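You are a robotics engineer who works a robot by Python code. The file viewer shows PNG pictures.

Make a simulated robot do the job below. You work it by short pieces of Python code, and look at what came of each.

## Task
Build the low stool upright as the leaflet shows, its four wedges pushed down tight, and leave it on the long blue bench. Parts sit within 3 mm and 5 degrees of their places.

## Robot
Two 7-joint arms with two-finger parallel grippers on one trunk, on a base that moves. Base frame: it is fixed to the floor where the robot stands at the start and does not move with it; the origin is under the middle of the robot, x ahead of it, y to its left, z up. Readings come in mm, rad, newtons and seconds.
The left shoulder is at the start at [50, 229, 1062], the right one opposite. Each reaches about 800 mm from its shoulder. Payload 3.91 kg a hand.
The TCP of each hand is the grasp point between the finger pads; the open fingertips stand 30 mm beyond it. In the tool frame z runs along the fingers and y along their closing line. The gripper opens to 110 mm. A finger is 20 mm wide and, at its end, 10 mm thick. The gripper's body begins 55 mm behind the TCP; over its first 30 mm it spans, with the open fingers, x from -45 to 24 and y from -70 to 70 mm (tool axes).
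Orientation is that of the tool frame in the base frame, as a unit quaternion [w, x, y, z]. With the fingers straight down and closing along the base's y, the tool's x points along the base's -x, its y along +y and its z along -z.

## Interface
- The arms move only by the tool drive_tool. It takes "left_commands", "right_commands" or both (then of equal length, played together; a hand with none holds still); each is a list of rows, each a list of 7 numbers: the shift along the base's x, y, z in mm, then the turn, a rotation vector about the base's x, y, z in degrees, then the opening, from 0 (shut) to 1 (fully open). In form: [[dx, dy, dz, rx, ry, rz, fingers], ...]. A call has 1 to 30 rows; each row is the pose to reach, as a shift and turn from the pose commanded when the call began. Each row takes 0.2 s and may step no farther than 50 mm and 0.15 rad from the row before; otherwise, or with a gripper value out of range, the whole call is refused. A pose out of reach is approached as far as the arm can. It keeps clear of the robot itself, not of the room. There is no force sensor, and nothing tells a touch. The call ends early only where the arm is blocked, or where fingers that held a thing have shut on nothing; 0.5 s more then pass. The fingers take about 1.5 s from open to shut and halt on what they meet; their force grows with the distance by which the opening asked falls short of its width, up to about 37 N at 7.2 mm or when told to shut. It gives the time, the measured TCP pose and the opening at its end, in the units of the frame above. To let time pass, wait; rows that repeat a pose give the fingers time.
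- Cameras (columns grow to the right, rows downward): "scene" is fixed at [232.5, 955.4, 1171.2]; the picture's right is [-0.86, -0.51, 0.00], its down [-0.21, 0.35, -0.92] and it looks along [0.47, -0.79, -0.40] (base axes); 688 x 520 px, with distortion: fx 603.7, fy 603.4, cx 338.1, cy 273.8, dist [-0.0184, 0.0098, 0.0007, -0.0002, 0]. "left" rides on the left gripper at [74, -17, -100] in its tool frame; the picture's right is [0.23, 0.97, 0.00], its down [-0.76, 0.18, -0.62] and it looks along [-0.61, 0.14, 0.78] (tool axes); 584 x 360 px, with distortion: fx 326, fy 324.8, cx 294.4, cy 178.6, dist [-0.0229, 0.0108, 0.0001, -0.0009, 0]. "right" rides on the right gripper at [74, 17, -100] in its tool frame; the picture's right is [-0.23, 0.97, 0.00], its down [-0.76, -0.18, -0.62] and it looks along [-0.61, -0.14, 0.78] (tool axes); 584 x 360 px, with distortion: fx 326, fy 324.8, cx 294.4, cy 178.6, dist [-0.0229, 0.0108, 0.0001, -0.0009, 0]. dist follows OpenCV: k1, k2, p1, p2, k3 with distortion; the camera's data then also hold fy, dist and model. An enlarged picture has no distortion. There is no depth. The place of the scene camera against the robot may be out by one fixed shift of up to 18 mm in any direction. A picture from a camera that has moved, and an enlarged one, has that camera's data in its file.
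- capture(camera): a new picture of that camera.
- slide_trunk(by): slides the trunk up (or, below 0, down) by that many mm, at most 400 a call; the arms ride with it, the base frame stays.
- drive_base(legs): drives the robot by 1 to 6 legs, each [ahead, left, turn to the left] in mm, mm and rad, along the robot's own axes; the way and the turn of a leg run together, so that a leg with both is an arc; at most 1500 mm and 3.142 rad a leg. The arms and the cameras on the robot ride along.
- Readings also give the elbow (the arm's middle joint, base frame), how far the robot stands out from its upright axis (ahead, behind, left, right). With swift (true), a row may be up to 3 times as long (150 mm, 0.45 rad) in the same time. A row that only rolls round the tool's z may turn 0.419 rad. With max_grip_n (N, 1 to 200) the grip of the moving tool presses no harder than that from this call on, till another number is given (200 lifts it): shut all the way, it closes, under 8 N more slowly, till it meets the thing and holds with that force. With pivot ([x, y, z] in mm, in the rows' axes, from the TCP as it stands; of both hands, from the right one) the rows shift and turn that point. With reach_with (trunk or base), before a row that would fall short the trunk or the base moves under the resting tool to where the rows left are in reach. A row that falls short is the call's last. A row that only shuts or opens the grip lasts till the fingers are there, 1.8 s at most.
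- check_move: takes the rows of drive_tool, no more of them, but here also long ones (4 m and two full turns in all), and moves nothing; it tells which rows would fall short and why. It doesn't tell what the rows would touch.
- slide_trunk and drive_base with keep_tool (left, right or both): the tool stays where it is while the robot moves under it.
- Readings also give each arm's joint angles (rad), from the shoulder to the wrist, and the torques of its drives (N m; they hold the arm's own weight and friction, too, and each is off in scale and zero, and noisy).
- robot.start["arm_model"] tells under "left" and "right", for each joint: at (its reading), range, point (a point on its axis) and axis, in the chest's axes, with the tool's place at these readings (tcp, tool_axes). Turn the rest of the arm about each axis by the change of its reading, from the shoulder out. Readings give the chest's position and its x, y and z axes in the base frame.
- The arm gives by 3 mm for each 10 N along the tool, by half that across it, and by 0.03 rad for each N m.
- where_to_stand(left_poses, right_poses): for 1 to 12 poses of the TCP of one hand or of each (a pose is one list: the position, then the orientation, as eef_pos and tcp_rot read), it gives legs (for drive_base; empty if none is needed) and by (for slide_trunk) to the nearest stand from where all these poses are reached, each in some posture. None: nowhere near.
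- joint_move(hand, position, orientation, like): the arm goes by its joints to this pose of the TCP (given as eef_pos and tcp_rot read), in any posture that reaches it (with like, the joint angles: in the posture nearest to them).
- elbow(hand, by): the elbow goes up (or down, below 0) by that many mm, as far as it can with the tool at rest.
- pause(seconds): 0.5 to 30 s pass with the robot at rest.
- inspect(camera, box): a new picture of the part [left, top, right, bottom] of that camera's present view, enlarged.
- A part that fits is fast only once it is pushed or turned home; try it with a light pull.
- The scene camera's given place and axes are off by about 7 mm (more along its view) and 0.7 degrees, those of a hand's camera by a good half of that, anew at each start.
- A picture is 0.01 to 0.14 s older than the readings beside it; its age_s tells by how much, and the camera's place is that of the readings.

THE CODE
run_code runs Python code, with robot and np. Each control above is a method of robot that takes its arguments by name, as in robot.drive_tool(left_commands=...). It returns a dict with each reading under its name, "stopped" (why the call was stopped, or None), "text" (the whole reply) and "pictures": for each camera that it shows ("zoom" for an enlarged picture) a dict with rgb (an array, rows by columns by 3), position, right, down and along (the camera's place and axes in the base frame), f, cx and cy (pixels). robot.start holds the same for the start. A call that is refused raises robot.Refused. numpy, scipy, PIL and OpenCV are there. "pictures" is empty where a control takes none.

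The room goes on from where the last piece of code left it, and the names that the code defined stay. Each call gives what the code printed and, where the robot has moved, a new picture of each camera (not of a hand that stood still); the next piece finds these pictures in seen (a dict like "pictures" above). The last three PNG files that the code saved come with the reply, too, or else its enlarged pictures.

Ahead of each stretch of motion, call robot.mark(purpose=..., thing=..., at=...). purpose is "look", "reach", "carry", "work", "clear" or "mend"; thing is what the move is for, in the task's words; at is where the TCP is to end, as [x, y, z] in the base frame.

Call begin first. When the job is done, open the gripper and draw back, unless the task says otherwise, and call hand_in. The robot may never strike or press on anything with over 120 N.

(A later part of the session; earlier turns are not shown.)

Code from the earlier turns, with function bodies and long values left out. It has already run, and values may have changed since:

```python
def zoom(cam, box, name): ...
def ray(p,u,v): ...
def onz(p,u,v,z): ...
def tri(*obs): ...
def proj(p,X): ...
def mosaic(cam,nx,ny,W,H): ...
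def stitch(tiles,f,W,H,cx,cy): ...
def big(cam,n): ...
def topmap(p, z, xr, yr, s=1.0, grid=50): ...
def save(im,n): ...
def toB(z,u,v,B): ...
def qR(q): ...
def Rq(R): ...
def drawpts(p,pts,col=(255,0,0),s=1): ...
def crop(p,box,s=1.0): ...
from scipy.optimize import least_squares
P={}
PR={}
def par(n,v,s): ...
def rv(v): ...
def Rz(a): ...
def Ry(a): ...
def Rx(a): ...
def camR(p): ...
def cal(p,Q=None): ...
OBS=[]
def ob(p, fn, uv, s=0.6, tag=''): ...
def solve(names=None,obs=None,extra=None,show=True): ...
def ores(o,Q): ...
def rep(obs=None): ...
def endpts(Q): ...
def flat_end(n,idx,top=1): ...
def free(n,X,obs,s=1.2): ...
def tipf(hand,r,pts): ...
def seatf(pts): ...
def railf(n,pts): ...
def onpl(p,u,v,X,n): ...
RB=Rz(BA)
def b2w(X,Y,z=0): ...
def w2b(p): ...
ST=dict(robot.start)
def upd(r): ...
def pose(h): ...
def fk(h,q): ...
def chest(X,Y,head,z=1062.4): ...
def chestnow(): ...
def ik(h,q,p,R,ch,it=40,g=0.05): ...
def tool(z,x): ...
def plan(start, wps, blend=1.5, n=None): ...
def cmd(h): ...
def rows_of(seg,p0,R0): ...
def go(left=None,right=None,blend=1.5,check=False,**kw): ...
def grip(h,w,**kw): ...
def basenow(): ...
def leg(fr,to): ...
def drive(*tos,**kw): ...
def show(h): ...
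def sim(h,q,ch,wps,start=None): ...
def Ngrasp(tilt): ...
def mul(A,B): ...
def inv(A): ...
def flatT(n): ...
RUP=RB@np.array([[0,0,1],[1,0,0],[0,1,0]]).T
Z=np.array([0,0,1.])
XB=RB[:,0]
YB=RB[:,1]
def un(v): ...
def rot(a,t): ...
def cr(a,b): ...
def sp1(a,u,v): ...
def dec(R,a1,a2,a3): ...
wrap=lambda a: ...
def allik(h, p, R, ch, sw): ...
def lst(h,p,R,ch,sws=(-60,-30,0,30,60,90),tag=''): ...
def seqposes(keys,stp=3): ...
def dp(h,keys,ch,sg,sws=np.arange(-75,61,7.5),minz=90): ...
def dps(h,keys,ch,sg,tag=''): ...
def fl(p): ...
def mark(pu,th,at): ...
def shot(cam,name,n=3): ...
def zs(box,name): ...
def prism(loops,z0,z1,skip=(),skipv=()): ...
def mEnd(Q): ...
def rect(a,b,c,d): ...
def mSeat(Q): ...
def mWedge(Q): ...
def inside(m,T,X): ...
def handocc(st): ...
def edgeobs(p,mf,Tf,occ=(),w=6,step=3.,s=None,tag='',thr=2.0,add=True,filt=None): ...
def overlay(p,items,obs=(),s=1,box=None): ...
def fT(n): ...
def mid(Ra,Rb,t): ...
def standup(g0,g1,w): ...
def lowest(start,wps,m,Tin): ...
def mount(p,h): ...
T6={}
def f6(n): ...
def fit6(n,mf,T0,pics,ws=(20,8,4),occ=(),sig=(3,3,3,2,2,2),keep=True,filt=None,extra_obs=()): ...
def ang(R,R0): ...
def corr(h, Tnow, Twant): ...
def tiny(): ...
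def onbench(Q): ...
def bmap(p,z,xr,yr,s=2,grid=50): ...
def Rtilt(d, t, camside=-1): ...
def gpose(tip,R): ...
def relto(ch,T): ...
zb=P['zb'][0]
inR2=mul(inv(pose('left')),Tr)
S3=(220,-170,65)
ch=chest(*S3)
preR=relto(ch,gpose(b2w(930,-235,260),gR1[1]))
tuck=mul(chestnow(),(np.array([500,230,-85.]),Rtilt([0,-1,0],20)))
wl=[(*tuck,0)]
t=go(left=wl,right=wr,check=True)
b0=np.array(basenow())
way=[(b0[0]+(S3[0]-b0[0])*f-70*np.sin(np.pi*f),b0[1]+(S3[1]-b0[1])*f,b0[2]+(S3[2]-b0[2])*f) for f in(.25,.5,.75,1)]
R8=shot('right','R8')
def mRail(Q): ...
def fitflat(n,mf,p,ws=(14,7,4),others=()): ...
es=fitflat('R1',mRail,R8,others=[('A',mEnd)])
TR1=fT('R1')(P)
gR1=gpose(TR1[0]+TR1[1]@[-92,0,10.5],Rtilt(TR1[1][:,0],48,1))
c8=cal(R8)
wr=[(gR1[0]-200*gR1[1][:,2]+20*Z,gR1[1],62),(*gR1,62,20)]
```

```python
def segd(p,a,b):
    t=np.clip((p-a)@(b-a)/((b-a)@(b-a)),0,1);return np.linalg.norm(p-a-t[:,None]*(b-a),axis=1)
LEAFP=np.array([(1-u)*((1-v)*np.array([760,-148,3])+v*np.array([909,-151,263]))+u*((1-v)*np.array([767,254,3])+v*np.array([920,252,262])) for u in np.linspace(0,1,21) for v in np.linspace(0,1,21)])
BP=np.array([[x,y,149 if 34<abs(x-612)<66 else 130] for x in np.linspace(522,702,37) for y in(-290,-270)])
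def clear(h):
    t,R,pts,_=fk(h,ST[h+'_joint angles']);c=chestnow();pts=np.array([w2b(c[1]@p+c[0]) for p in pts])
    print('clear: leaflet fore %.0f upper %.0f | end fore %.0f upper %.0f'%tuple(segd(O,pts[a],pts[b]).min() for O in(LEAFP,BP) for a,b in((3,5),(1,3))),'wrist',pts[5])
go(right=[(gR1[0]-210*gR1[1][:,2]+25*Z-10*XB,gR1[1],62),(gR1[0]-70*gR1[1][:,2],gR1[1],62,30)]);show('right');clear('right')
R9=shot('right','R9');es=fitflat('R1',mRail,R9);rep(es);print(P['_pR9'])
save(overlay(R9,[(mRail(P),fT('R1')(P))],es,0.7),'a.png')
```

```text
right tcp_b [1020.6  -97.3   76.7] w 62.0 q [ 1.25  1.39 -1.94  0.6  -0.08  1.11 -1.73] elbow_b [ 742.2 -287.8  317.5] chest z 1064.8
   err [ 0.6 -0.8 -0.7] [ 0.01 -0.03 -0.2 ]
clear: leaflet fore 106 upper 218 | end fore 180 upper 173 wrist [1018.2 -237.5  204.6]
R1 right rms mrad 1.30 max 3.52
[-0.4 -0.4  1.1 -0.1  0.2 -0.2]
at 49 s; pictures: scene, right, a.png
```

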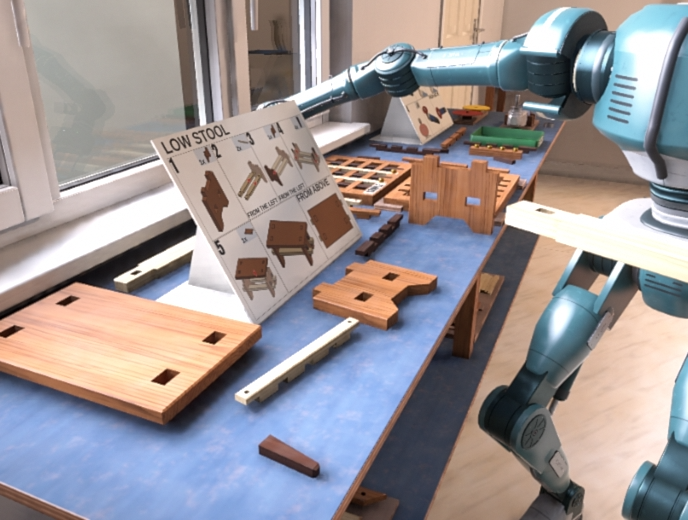

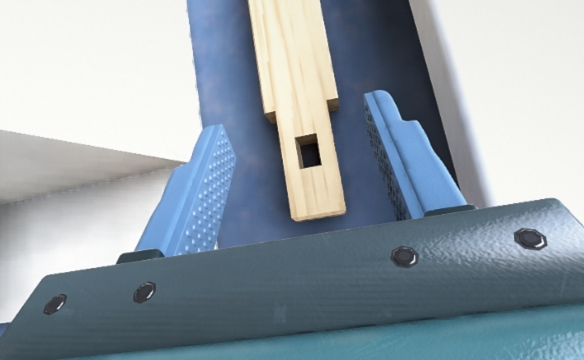

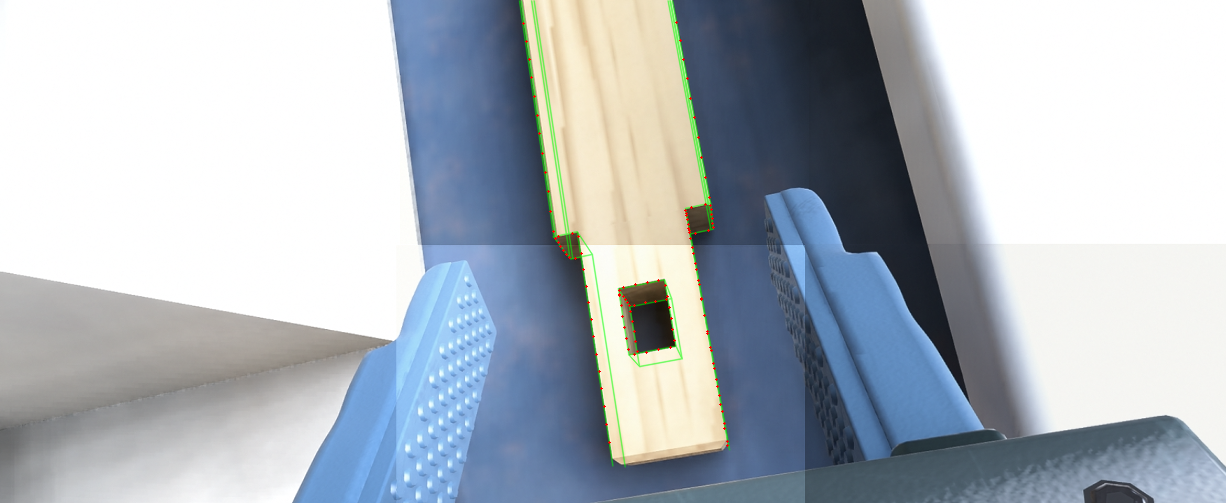

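```python
solve(extra=onbench,show=False);TR1=fT('R1')(P);gR1=gpose(TR1[0]+TR1[1]@[-92,0,10.5],Rtilt(TR1[1][:,0],48,1))
go(right=[(*gR1,62,15)]);show('right');clear('right')
grip('right',0);assert 40<ST['right_grip_width']<46
inR1=mul(inv(pose('right')),TR1)
mark('carry','second rail',b2w(657,-60,50))
go(right=[(gR1[0]+120*Z-30*YB-8*XB,gR1[1],0,20)]);show('right');clear('right')
s10=zs([60,120,260,270],'s10');save(overlay(s10,[(mRail(P),mul(pose('right'),inR1))]),'a.png')
```

```text
right tcp_b [1021.6  -45.1   29.6] w 62.0 q [ 1.06  1.13 -1.89  0.3   0.07  1.16 -1.77] elbow_b [ 739.4 -220.4  266.3] chest z 1064.8
   err [ 0.7 -0.5 -0.9] [ 0.12 -0.08 -0.22]
clear: leaflet fore 53 upper 163 | end fore 143 upper 139 wrist [1019.6 -185.7  157.8]
right width 43.4
right tcp_b [1011.2  -75.2  149.7] w 43.4 q [ 1.55  1.52 -1.84  0.84 -0.51  1.09 -1.44] elbow_b [ 734.9 -323.4  338.4] chest z 1064.8
   err [-1.6 -0.7 -0.8] [0.2  0.07 0.02]
clear: leaflet fore 100 upper 253 | end fore 201 upper 192 wrist [1010.5 -215.3  277.5]
at 54 s; pictures: scene, right, a.png
```

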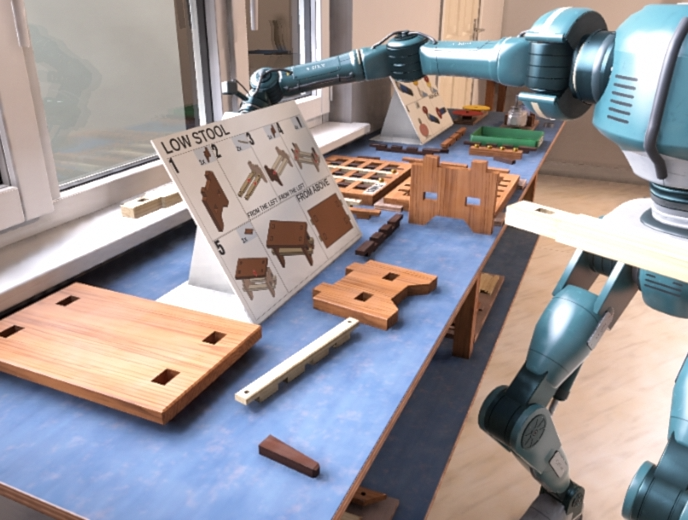

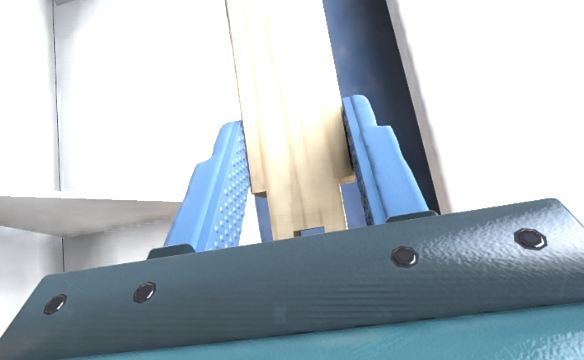

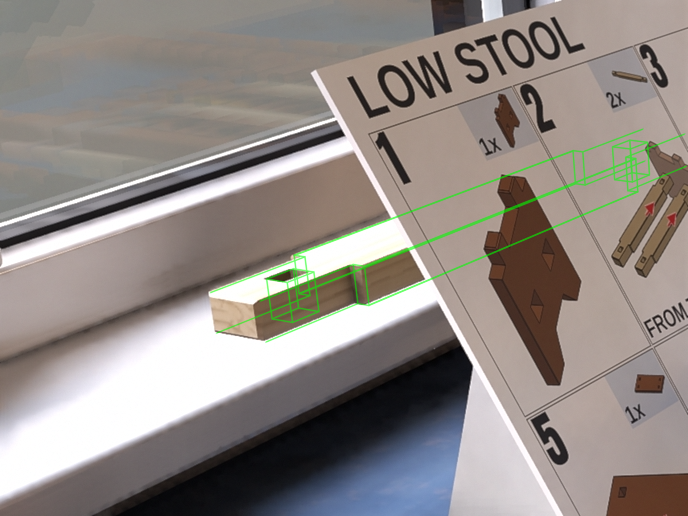

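```python
S3b=(70,-150,45);Tpark=(b2w(595,120,20.3),RB@Rz(90));gp=mul(Tpark,inv(inR1))
pp=relto(chest(*S3b),(gp[0]+130*Z,gp[1]));print(w2b(pp[0]))
wr=[(b2w(1000,-85,340),gR1[1],0,32),(b2w(790,10,340),mid(gR1[1],pp[1],.5),0,32),(*pp,0,32)]
t=go(right=wr,check=True);print(t);assert t.startswith('every')
go(right=wr);show('right');clear('right')
drive(S3b);show('right');clear('right')
s11=zs([250,120,480,294],'s11');T,eo=fit6('_R11',mRail,mul(pose('right'),inR1),[s11],ws=(12,6),sig=(.7,.7,.7,1,.3,.3),keep=False)
save(overlay(s11,[(mRail(P),T)],eo),'a.png');print(ang(T[1],Tpark[1]),w2b(T[0]))
```

```text
[652.6 157.2 182.3]
every row is in reach
right tcp_b [653.3 155.4 182.6] w 43.4 q [ 1.62  1.36 -1.75  2.01 -1.45  0.62 -0.23] elbow_b [ 746.2 -269.9  349. ] chest z 1065.5
   err [ 0.7 -1.8  0.3] [0.08 0.01 0.12]
clear: leaflet fore 190 upper 218 | end fore 207 upper 198 wrist [701.9  24.8 309.2]
base [  72.3 -149.3   45. ]
right tcp_b [597.2   7.8 183.4] w 43.4 q [ 1.62  1.36 -1.75  2.01 -1.45  0.62 -0.23] elbow_b [ 538.8 -425.2  346. ] chest z 1064.7
clear: leaflet fore 293 upper 457 | end fore 176 upper 233 wrist [ 598.4 -135.1  309.6]
_R11 [ 1.2  -3.2  -1.32 -0.09  1.29 -0.17] | pic shifts | n,med [(304, 0.15)]
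[-0.23  1.36  0.19] [596.9 119.  152.2]
at 61 s; pictures: scene, right, left, a.png
```

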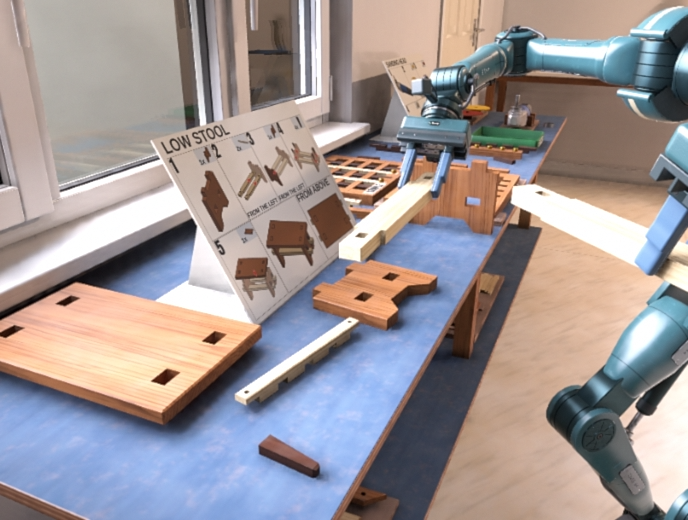

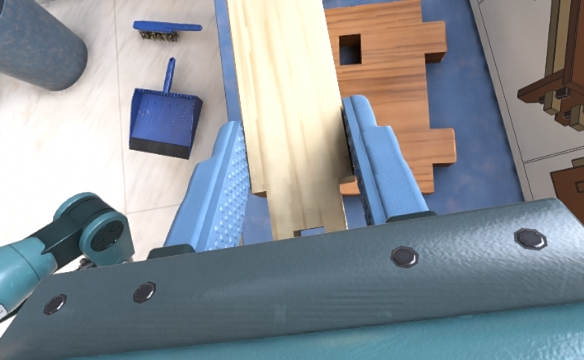

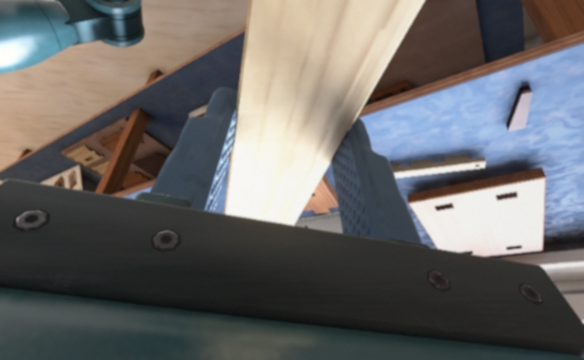

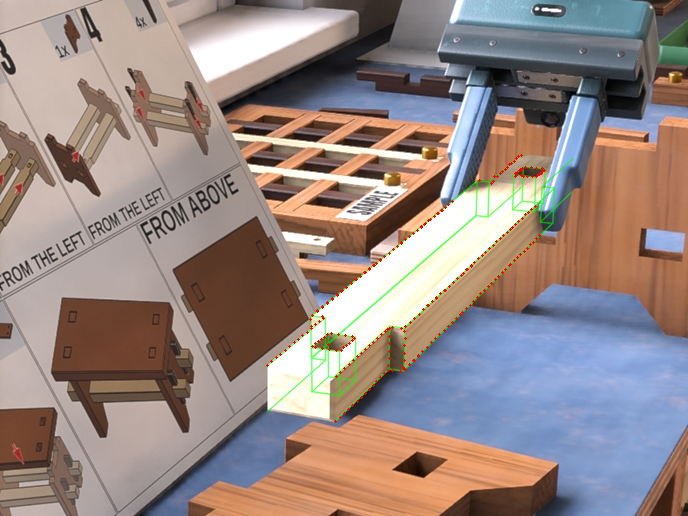

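```python
go(right=[(gp[0]+20*Z,gp[1],0,35),(gp[0]+.5*Z,gp[1],0,8)]);show('right');clear('right')
S4=(70,-150,0);Rhold=Rtilt(XB,0);TBs=f6('_B5')(P);pB=w2b(TBs[0]);print(pB)
hold=(b2w(pB[0],pB[1]+9.9,120),Rhold)
ph=relto(chest(*S4),(hold[0]+105*Z,Rhold));print(w2b(ph[0]))
mark('clear','second rail',gp[0]+60*Z)
grip('right',62)
wr=[(gp[0]+55*Z,gp[1],62,25),(*ph,50)]
t=go(right=wr,check=True);print(t);assert t.startswith('every')
mark('reach','standing end of the stool',hold[0])
go(right=wr);show('right');clear('right');tiny()
```

```text
right tcp_b [595.8   5.3  50. ] w 43.4 q [ 1.33  1.26 -1.85  1.87 -1.57  0.28 -0.3 ] elbow_b [ 548.4 -398.7  314.6] chest z 1064.7
   err [ 0.1 -0.2 -0.4] [ 0.13 -0.12 -0.24]
clear: leaflet fore 229 upper 421 | end fore 84 upper 196 wrist [ 595.6 -138.2  175.3]
[ 612.3 -288.9   -0. ]
[545.4 144.2 227.3]
right width 61.4
every row is in reach
right tcp_b [545.7 144.9 225.9] w 49.2 q [ 1.8   0.44 -1.71  1.31 -1.36  1.58 -2.29] elbow_b [ 549.3 -155.1  407.3] chest z 1064.7
   err [ 0.3  0.7 -1.4] [-0.29  0.14 -0.04]
clear: leaflet fore 385 upper 385 | end fore 282 upper 266 wrist [548.3 144.1 415. ]
at 69 s; pictures: scene, right
```

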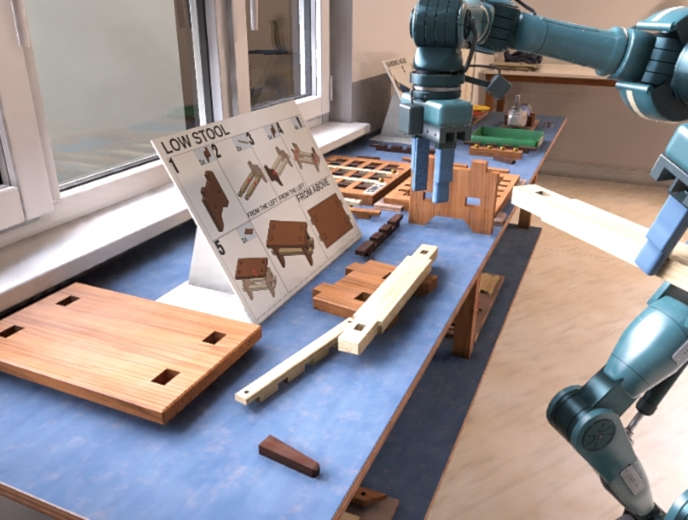

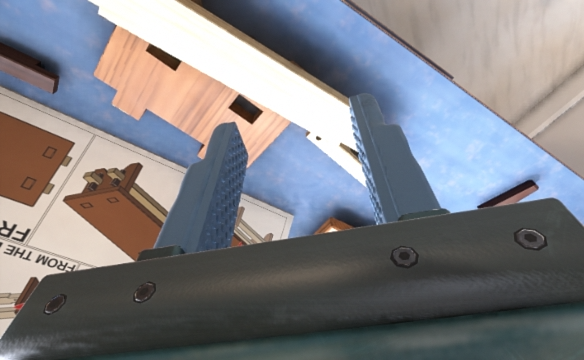

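```python
R12=shot('right','R12');s12=zs([305,235,465,356],'s12')
Tp,eo=fit6('_R12',mRail,(b2w(595,118,19.8),Tpark[1]),[R12,s12],ws=(14,7,4),keep=False);print(w2b(Tp[0]),ang(Tp[1],Tpark[1]))
drive(S4);show('right');show('left')
R13=shot('right','R13');s13=zs([395,148,510,235],'s13')
for w in(10,4):
    es=[edgeobs(p,mEnd,f6('_B5'),w=w,tag='B5',add=False) for p in(R13,s13)];solve(['_pR13'],es[:1],show=False)
OBS.extend(es);solve(extra=onbench,show=False);rep(es)
for k in('scene','left','right','_pR13','zb','end'):print(k,np.array2string(P[k],precision=2))
TBs=f6('_B5')(P);print(w2b(TBs[0]),ang(TBs[1],RUP))
save(overlay(R13,[(mEnd(P),TBs)],es[:1],.7),'a.png')
```

```text
_R12 [ 1.58 -1.2  -1.15 -0.13  1.82 -0.36] | pic shifts [ 0.   -1.12 -1.97  0.07 -0.2  -0.15] | n,med [(205, 0.25), (363, 0.1)]
[596.6 116.8  18.6] [-0.13  1.82 -0.36]
base [  69.8 -147.2    0.3]
right tcp_b [ 613.4 -278.5  226.2] w 49.2 q [ 1.8   0.44 -1.71  1.31 -1.36  1.58 -2.29] elbow_b [ 398.7 -490.8  405.9] chest z 1066.4
left tcp_b [566.5  82.  257.8] w 43.3 q [ 1.43  0.85 -1.08  1.55  1.74 -1.73 -0.83] elbow_b [330.5 303.3 328.2] chest z 1066.4
B5 right rms mrad 1.75 max 4.49
B5 scene rms mrad 0.21 max 1.01
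scene [-0.13 13.31  3.28 -0.5   0.27 -0.1 ]
left [ 1.83  4.33  3.33  0.41  0.62 -0.24]
right [-0.24 -0.    1.78 -0.3  -0.26 -0.  ]
_pR13 [ 0.3  -0.47  2.18  0.15 -0.06  0.09]
zb [719.22]
end [ 89.89 130.02  19.8   54.08  29.86  25.97  34.87  64.93 149.3   29.8
  60.07  54.84  75.13]
[ 612.3 -289.    -0. ] [-0.02 -0.03  0.  ]
at 72 s; pictures: scene, right, left, a.png
```

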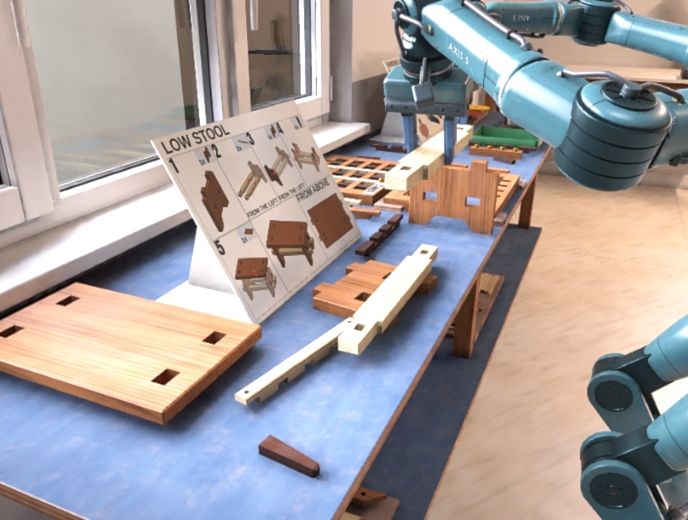

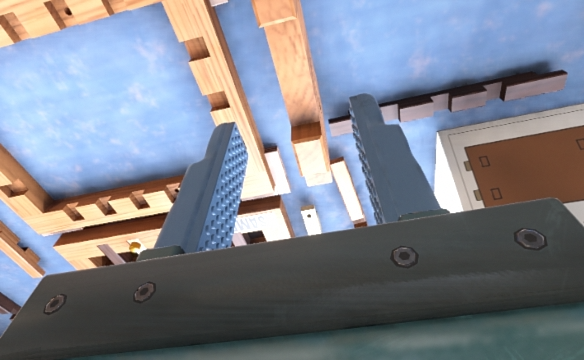

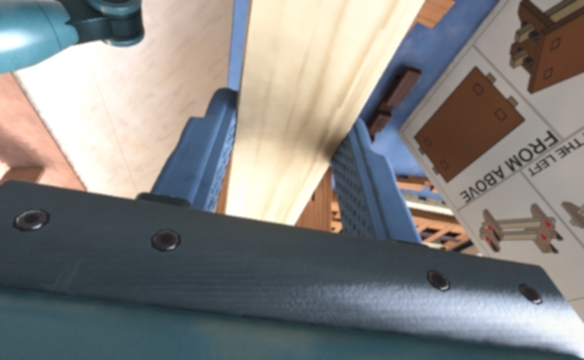

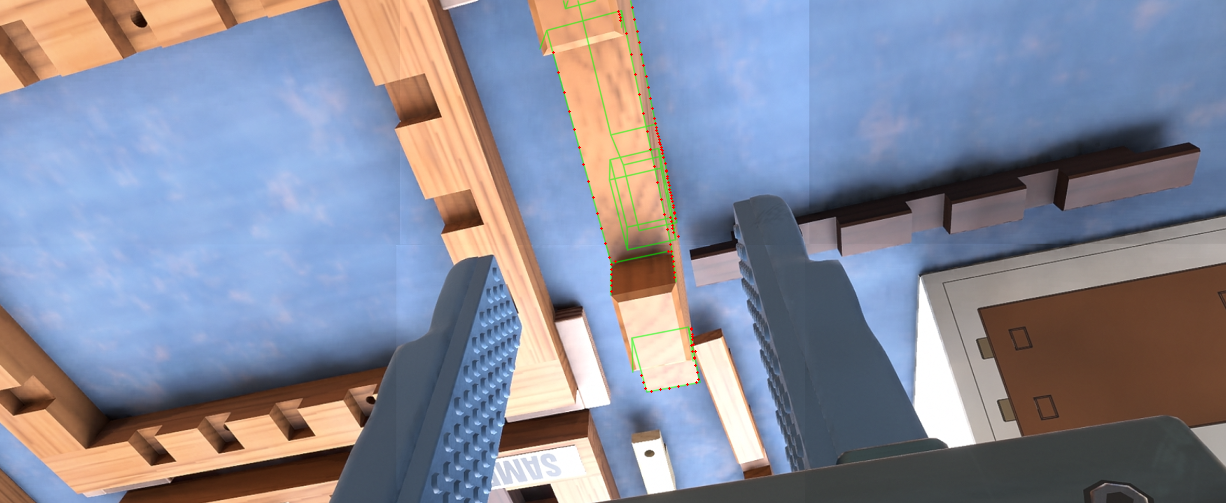

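```python
OBS[:]=[o for o in OBS if o[0].get('id')!='_pR13'];solve(extra=onbench,show=False)
s14=zs([330,275,445,362],'s14');s15=zs([350,235,465,322],'s15')
T6['_R12']=(b2w(596,118,19.8),Tpark[1]);
Tp,eo=fit6('_R12',mRail,(b2w(595.5,119,19.8),Tpark[1]),[s14,s15],ws=(14,7,4),keep=False,sig=(3,3,.01,.01,.01,1));print(w2b(Tp[0]),ang(Tp[1],Tpark[1]))
save(overlay(s14,[(mRail(P),Tp)],eo[:1],4,[30,230,330,490]),'a.png')
save(overlay(s15,[(mRail(P),Tp)],eo[1:],4,[300,40,560,250]),'b.png')
```

```text
_R12 [ 0.43  0.28 -0.01 -0.02  1.17 -0.29] | pic shifts | n,med [(230, 0.21), (281, 0.21)]
[595.9 119.3  19.8] [-0.02  1.17 -0.29]
at 72 s; pictures: a.png, b.png
```

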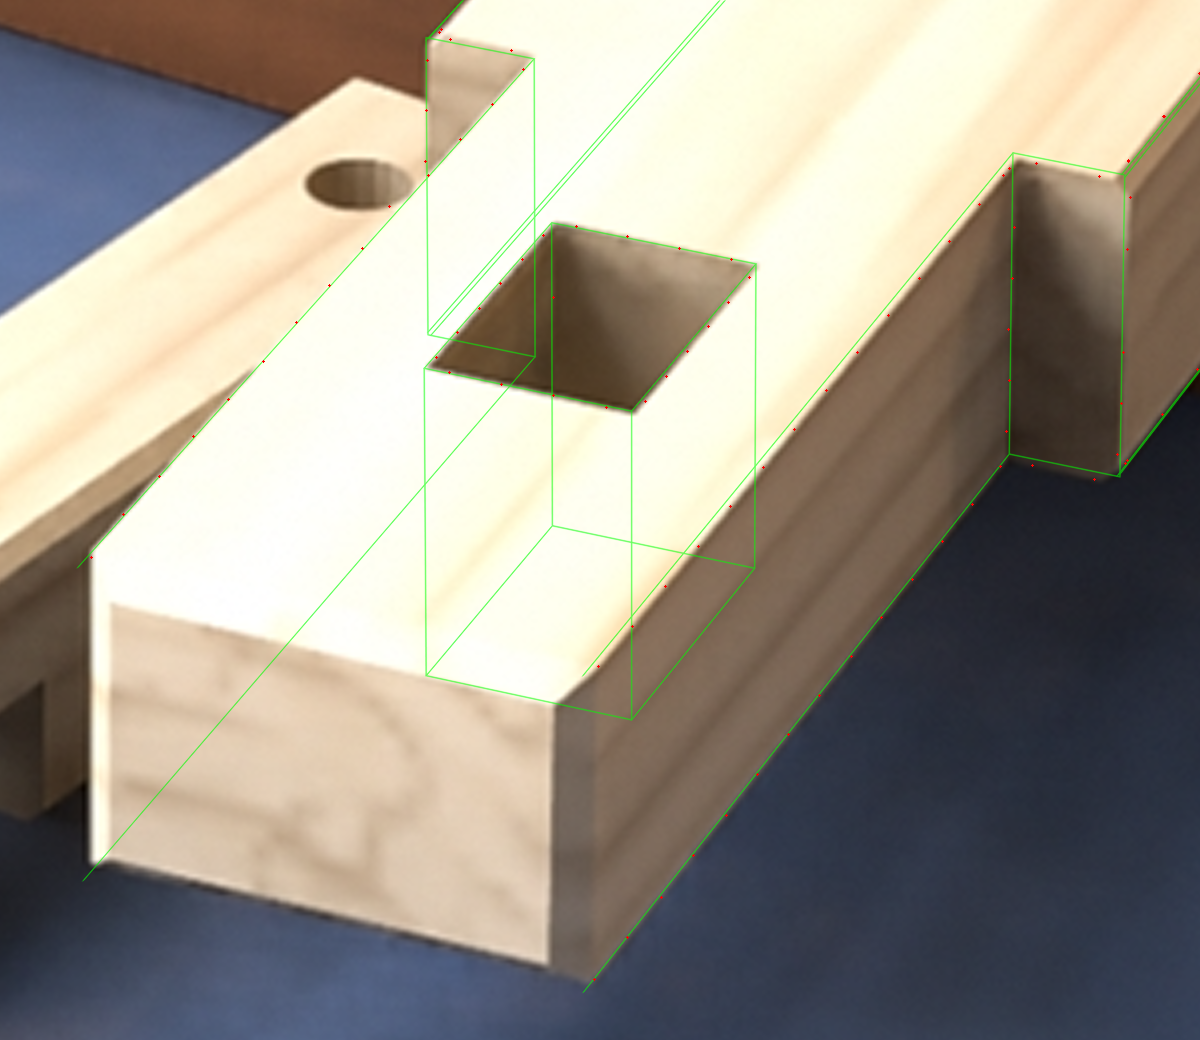

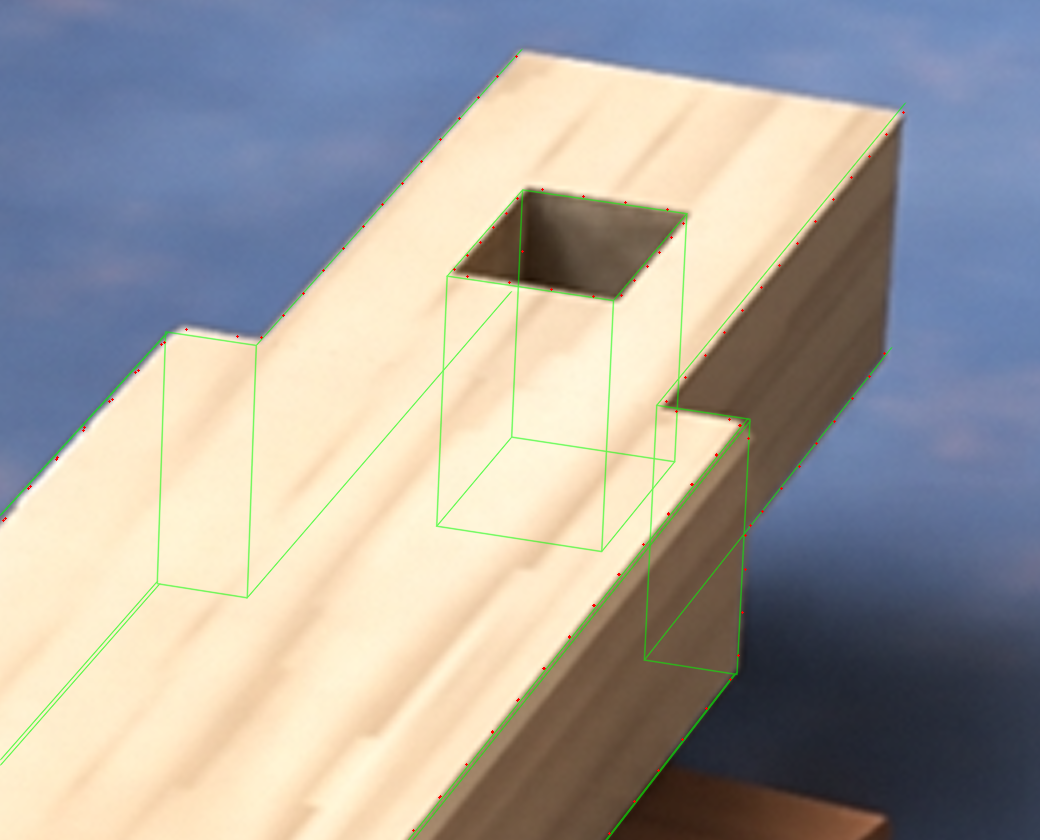

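```python
def solve(names=None,obs=None,extra=None,show=False):
    obs=OBS if obs is None else obs
    if not names:
        used={o[0].get('id') for o in obs}|{o[4] for o in obs}
        names=[n for n in P if not((n.startswith('_p') and len(P[n])==6) or n in T6) or n in used or n=='_B5']
    sz=[len(P[n]) for n in names]; ix=np.cumsum([0]+sz)
    def un_(x):
        Q=dict(P)
        for i,n in enumerate(names): Q[n]=x[ix[i]:ix[i+1]]
        return Q
    def res(x):
        Q=un_(x); r=[(Q[n]-PR[n][0])/PR[n][1] for n in names]
        for o in obs:
            e=ores(o,Q).ravel()/o[3];r.append(e/(1+(e/1.5)**2)**.3*min(1,(60/len(e))**.5))
        if extra: r.append(np.atleast_1d(extra(Q)))
        return np.concatenate(r)
    s=least_squares(res,np.concatenate([P[n] for n in names]),x_scale='jac',max_nfev=40)
    P.update(un_(s.x)); sd=np.sqrt(np.diag(np.linalg.pinv(s.jac.T@s.jac)))
    for i,n in enumerate(names):
        SD[n]=sd[ix[i]:ix[i+1]]
        if show and not n.startswith('_'): print(n,np.array2string(P[n],precision=2),'+-',np.array2string(SD[n],precision=2))
SD={};par('cham',1.4,.2)
solve(extra=onbench,show=True)
TBs=f6('_B5')(P);pB=w2b(TBs[0]);print(pB);hold=(b2w(pB[0],pB[1]+9.9,120),Rhold)
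RIN=RB@Rz(-90)
def railT(TB,side,gap):
    # rail pose for end pose TB; gap = shoulder to inner face
    return mul(TB,(np.array([55.0,45*side,P['end'][2]+P['rail'][1]+gap]),RUP.T@RIN))
tl=mul(railT(TBs,1,65+12),inv(inR2))
wl=[(tl[0]+40*Z+25*YB,tl[1],0),(*tl,0,15)];wr=[(*hold,44,20)]
t=go(left=wl,right=wr,check=True);print(t);assert t.startswith('every')
mark('carry','first rail',tl[0])
go(left=wl,right=wr);show('left');show('right');tiny()
```

```text
scene [-0.05 13.1   3.32 -0.5   0.26 -0.1 ] +- [0.56 0.43 0.8  0.02 0.03 0.02]
left [ 1.44  4.53  3.38  0.42  0.63 -0.24] +- [0.29 0.31 0.29 0.04 0.04 0.04]
right [-0.31  0.26  1.1  -0.32 -0.23 -0.  ] +- [0.38 0.49 0.46 0.08 0.06 0.06]
zb [719.4] +- [0.31]
end [ 89.85 129.96  19.81  54.07  29.87  25.95  34.87  64.92 149.3   29.78
  60.07  54.82  75.11] +- [0.1  0.09 0.05 0.07 0.08 0.05 0.05 0.07 0.1  0.04 0.06 0.05 0.07]
A [555.18 167.93  -2.1 ] +- [0.23 0.27 0.04]
B [ 546.67 -112.52    6.98] +- [0.22 0.26 0.04]
tip [ 9.75 30.3 ] +- [0.26 0.47]
seat [169.3  104.22  18.71 119.63 140.03  34.8   65.07] +- [0.25 0.22 0.2  0.17 0.18 0.09 0.1 ]
Sp [843.22 508.2    6.3   34.68] +- [0.47 0.43 0.04 0.18]
rail [184.49 119.71  21.98  15.04  19.8  137.84 156.44   6.3 ] +- [0.31 0.22 0.05 0.04 0.16 0.22 0.23 0.04]
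R1 [1009.49  180.66   95.13] +- [0.39 0.37 0.08]
R2 [ 969.12 -734.3     6.87] +- [0.51 0.53 0.08]
wedge [69.  21.  11.5 11.  73. ] +- [3. 3. 3. 3. 3.]
cham [0.34] +- [0.08]
[ 612.4 -288.9   -0. ]
every row is in reach
left tcp_b [658.6 -34.8  90.5] w 43.3 q [ 1.27  0.38 -1.24  1.02  1.52 -1.42 -1.  ] elbow_b [399.4 180.6 262.8] chest z 1066.8
   err [0.8 1.5 1.3] [0.02 0.22 0.15]
right tcp_b [ 611.5 -277.9  120.6] w 43.7 q [ 1.62  0.45 -1.78  1.34 -1.48  1.4  -2.26] elbow_b [ 408.3 -493.4  357.5] chest z 1066.8
   err [-1.   1.1  0.6] [ 0.22 -0.13  0.05]
at 74 s; pictures: scene, right, left
```

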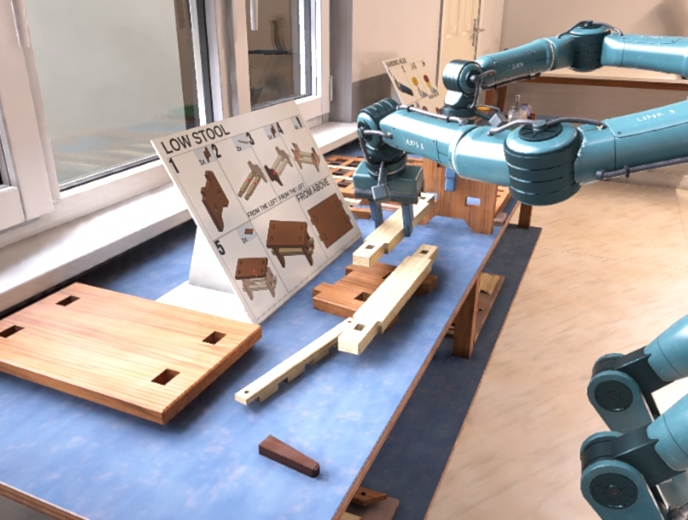

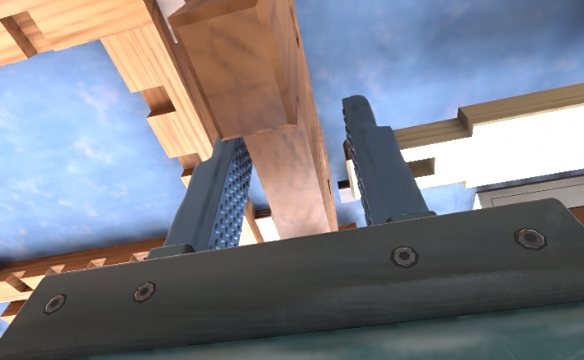

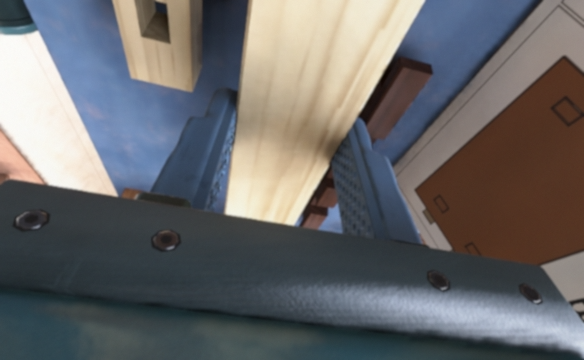

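```python
grip('right',0)
R16=shot('right','R16');s16=zs([395,160,510,247],'s16');s17=zs([335,185,450,272],'s17');L16=shot('left','L16')
nobody=lambda X:abs(X[:,0])>119
Tr0=mul(pose('left'),inR2)
TBh,eb=fit6('_B16',mEnd,TBs,[s16],ws=(8,4),sig=(.5,.7,.15,.2,.05,.2),keep=False,occ=[(mRail(P),Tr0)],filt=lambda X:X[:,0]<90)
Tr,er=fit6('_R16',mRail,Tr0,[R16,s16,s17],ws=(16,8,4),sig=(1,1,1,.5,.3,.5),keep=False,occ=[(mEnd(P),TBh)],filt=nobody)
def tiperr(Tr,TB,side):
    Tw=railT(TB,side,65);e=RB.T@(mul(Tr,(np.array([184.5,0,10]),np.eye(3)))[0]-mul(Tw,(np.array([184.5,0,10]),np.eye(3)))[0]);print('tip err',np.array2string(e,precision=2),'ang',ang(Tr[1],Tw[1]))
tiperr(Tr,TBh,1)
save(overlay(s16,[(mRail(P),Tr),(mEnd(P),TBh)],[eb[0],er[1]],3,[60,150,600,470]),'a.png')
save(overlay(R16,[(mRail(P),Tr),(mEnd(P),TBh)],er[:1],1.2,[600,200,1752,720]),'b.png')
```

```text
right width 20.0
_B16 [ 0.14  0.97 -0.12 -0.02 -0.    0.03] | pic shifts | n,med [(125, 0.07)]
_R16 [ 0.15 -1.61  0.06 -0.07  0.57  0.  ] | pic shifts [-0.22 -0.89 -0.69  0.08  0.01 -0.03] | n,med [(72, 0.24), (39, 0.08), (119, 0.06)]
tip err [ 1.38 10.97  1.84] ang [-0.03  0.8   0.11]
at 75 s; pictures: scene, right, a.png, b.png
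```

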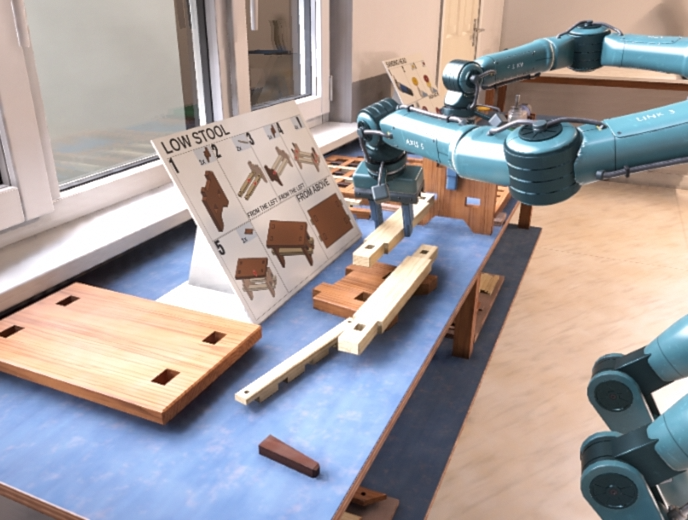

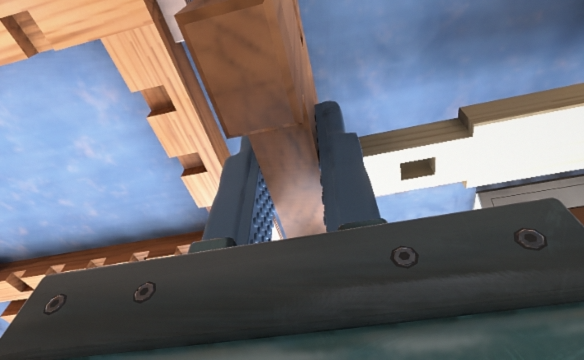

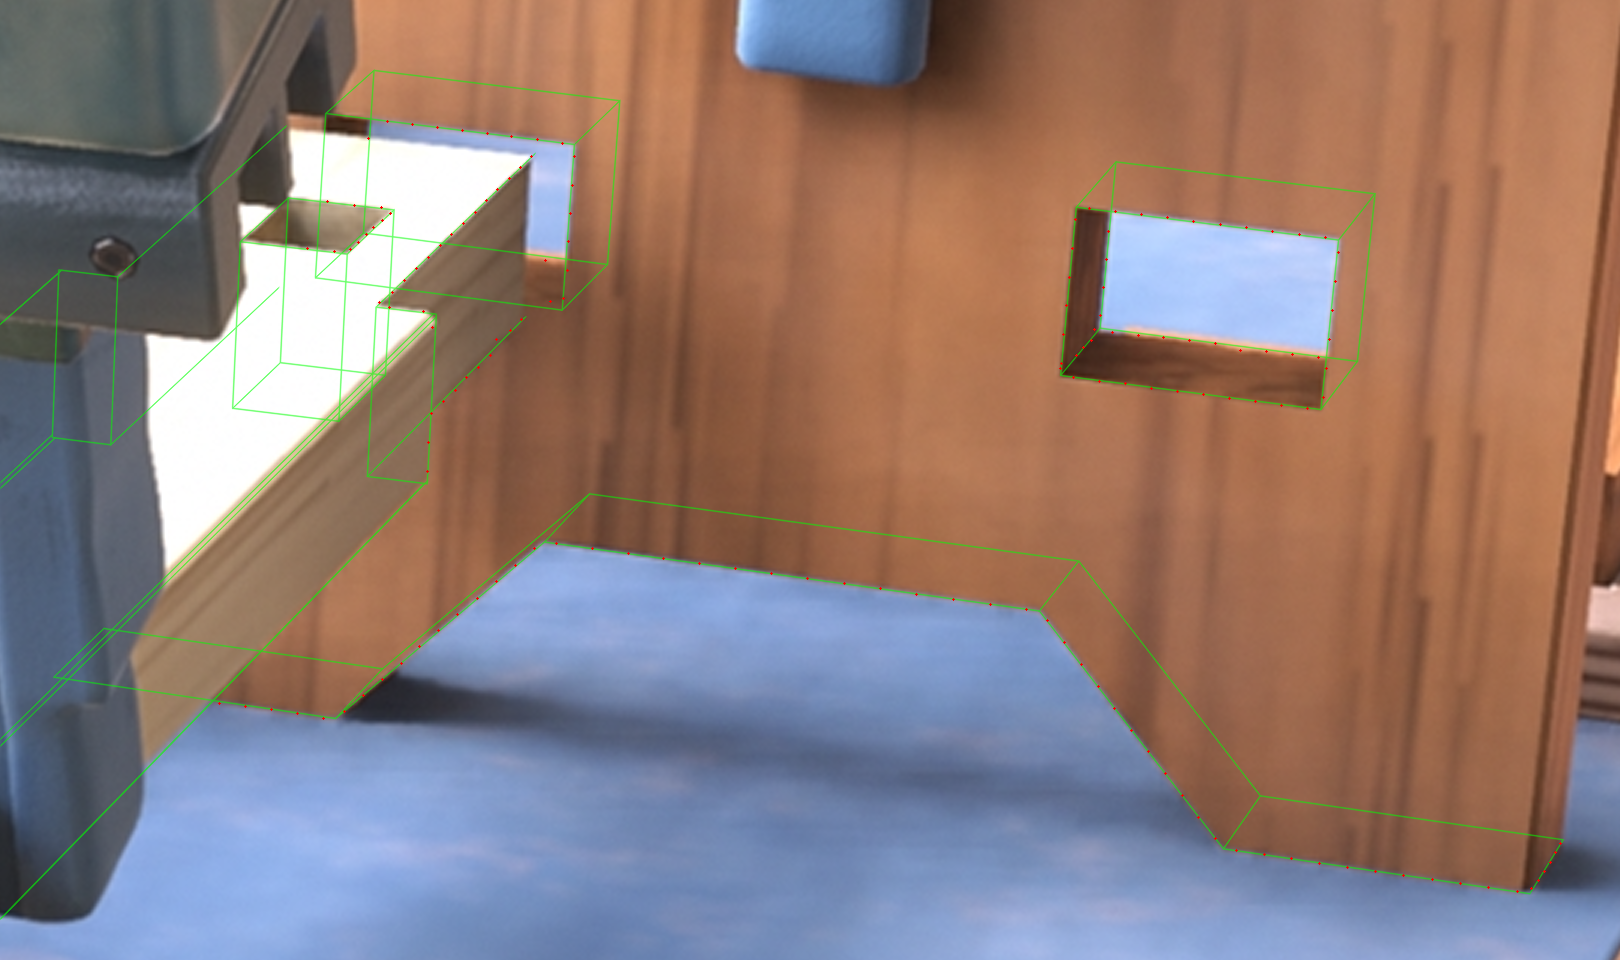

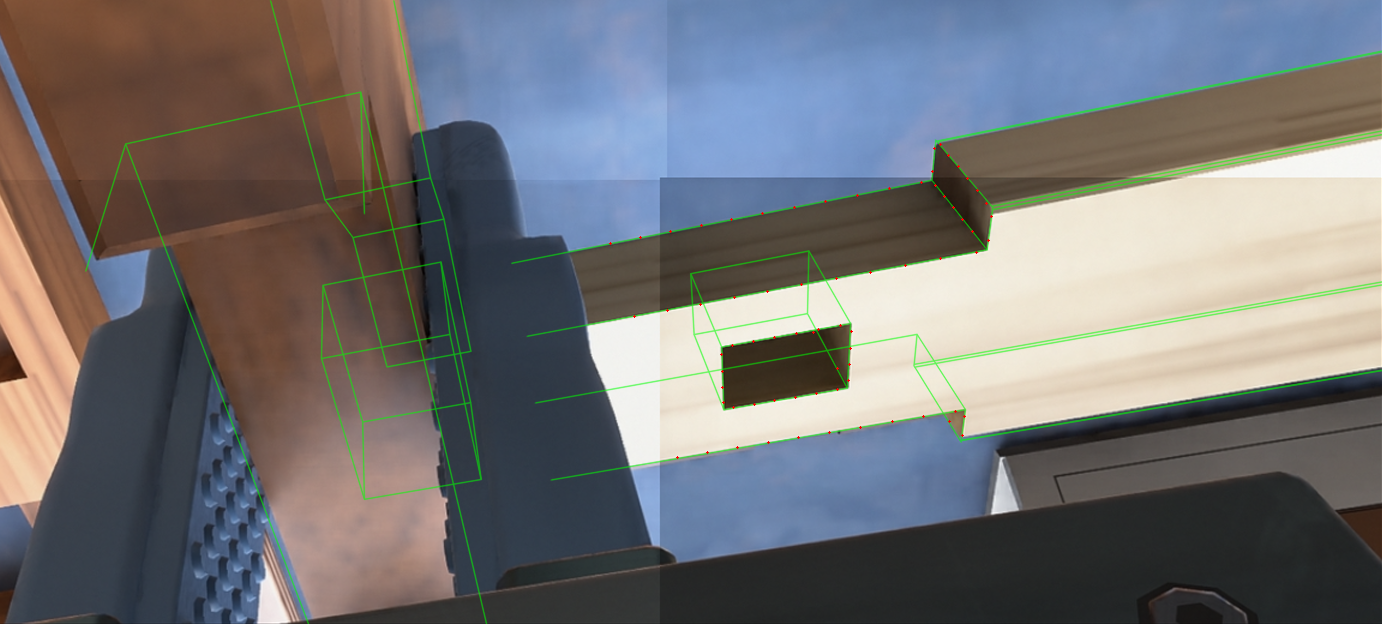

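```python
NN=[20]
def meas_rail(side,TB0,inR,boxes,fitB=True,sigB=(.5,.7,.3,.4,.1,.5),other=()):
    NN[0]+=1;n=NN[0];Rp=shot('right','R%d'%n);ss=[zs(b,'s%d_%d'%(n,i)) for i,b in enumerate(boxes)]
    Tr0=mul(pose('left'),inR);TB=TB0;eb=[None]
    if fitB: TB,eb=fit6('_B%d'%n,mEnd,TB0,ss[:1],ws=(14,8,4),sig=sigB,keep=False,occ=[(mRail(P),Tr0)]+list(other),filt=lambda X:X[:,0]<90)
    Tr,er=fit6('_R%d'%n,mRail,Tr0,[Rp]+ss,ws=(16,8,4),sig=(.7,.7,.7,.3,.2,.3),keep=False,occ=[(mEnd(P),TB)]+list(other),filt=nobody)
    tiperr(Tr,TB,side);print('B',w2b(TB[0]),ang(TB[1],RUP))
    save(overlay(ss[0],[(mRail(P),Tr),(mEnd(P),TB)],[eb[0],er[1]],1.5),'a.png')
    return Tr,TB
inR2=mul(inv(pose('left')),Tr)
t=corr('left',Tr,railT(TBh,1,65+2.5));go(left=[(*t,0,5)]);show('left')
BX=[[395,160,510,247],[335,185,450,272]]
Tr,_=meas_rail(1,TBh,inR2,BX,fitB=False)
```

```text
left tcp_b [659.1 -43.   86.7] w 43.3 q [ 1.26  0.37 -1.24  1.03  1.51 -1.41 -0.98] elbow_b [402.9 178.3 263.2] chest z 1066.8
   err [ 2.5  1.7 -0.8] [-0.12  0.44  0.2 ]
_R21 [-1.79 -0.13  0.95 -0.02  0.03  0.05] | pic shifts [-0.64 -0.87 -0.48  0.1  -0.06 -0.02] | n,med [(66, 0.24), (38, 0.07), (120, 0.07)]
tip err [ 0.26  2.49 -0.73] ang [-0.16  0.25  0.1 ]
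B [ 612.6 -287.9   -0.1] [-0.03 -0.01 -0.02]
at 76 s; pictures: scene, left, a.png
```

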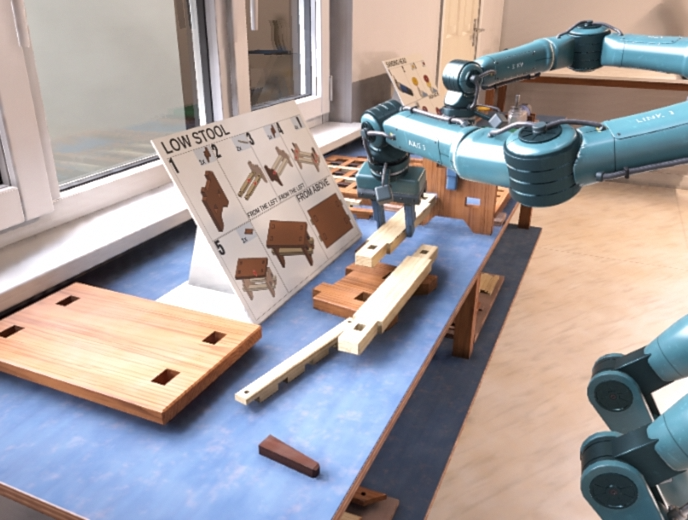

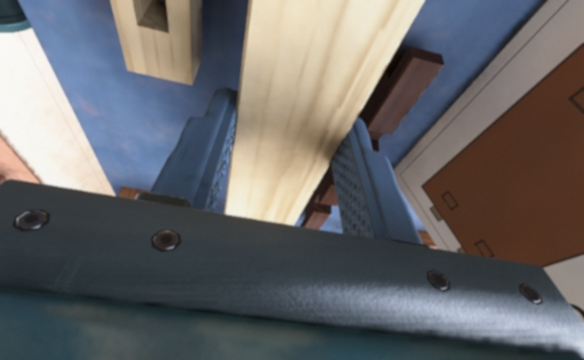

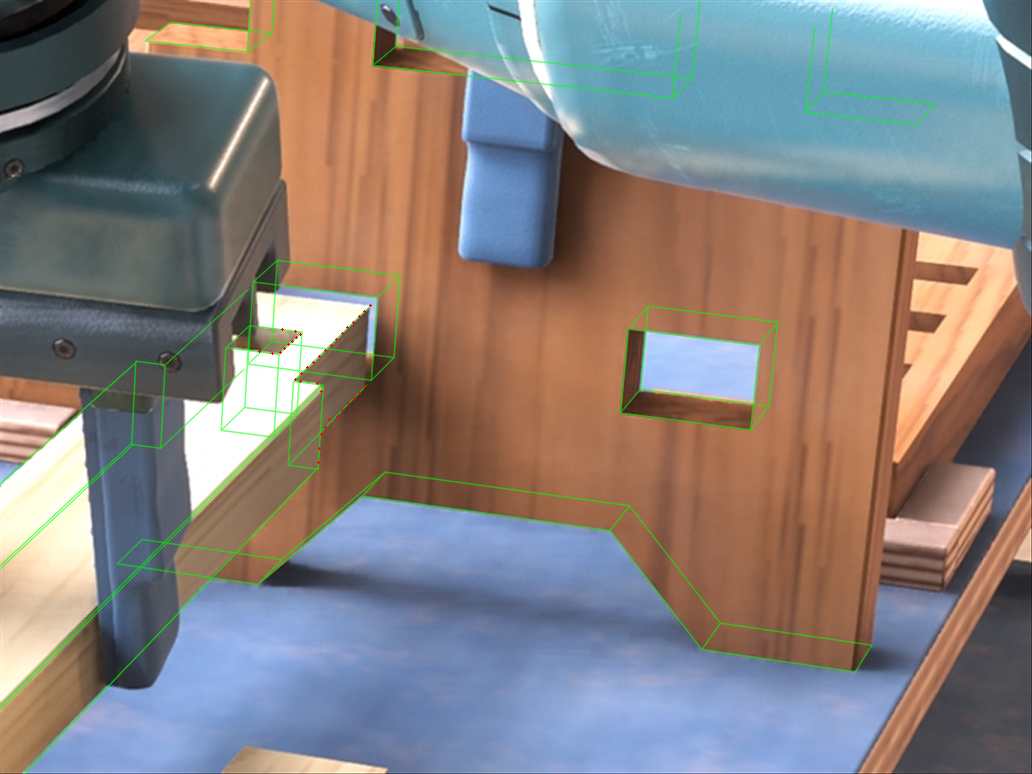

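```python
def rel(h,d,r=(0,0,0),piv=None):
    p,R=cmd(h);D=RB@rv(r)@RB.T;piv=p if piv is None else piv
    return piv+D@(p-piv)+RB@np.array(d,float),D@R
def tq(h): return np.array(ST[h+'_joint torques'])
def wrench(h,dt):
    t,R,pts,axs=fk(h,ST[h+'_joint angles']);J=np.vstack([np.cross(axs,t-pts).T/1000,axs.T]);w=np.linalg.lstsq(J.T,dt,rcond=None)[0];M=RB.T@chestnow()[1]
    return 'F',M@w[:3],'M',np.array2string(M@w[3:],precision=2)
tq0=tq('right')
mark('work','first rail',rel('left',[0,-67.5,0])[0])
go(left=[(*rel('left',[-.2,-1.5,.6]),0,3),(*rel('left',[-.2,-22,.6]),0,4)]);show('left');print(wrench('right',tq('right')-tq0))
Tr,TB2=meas_rail(1,TBh,inR2,BX)
```

```text
left tcp_b [657.2 -65.9  87.6] w 43.3 q [ 1.26  0.33 -1.24  1.03  1.49 -1.4  -0.95] elbow_b [401.7 162.1 261.7] chest z 1066.8
   err [ 0.8  0.8 -0.5] [-0.15 -0.04  0.28]
('F', array([2. , 0.6, 0.3]), 'M', '[-0.23  0.26  0.01]')
_B22 [-0.16  0.1  -0.07  0.12  0.    0.15] | pic shifts | n,med [(116, 0.07)]
_R22 [-0.62  0.39  0.49 -0.07  0.01 -0.1 ] | pic shifts [-0.64 -0.84 -0.49  0.1  -0.06  0.  ] | n,med [(38, 0.23), (30, 0.07), (112, 0.07)]
tip err [ -0.23 -20.01   0.03] ang [-0.36 -0.25 -0.12]
B [ 612.4 -287.8   -0.2] [ 0.09 -0.01  0.13]
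at 78 s; pictures: scene, left, a.png
```

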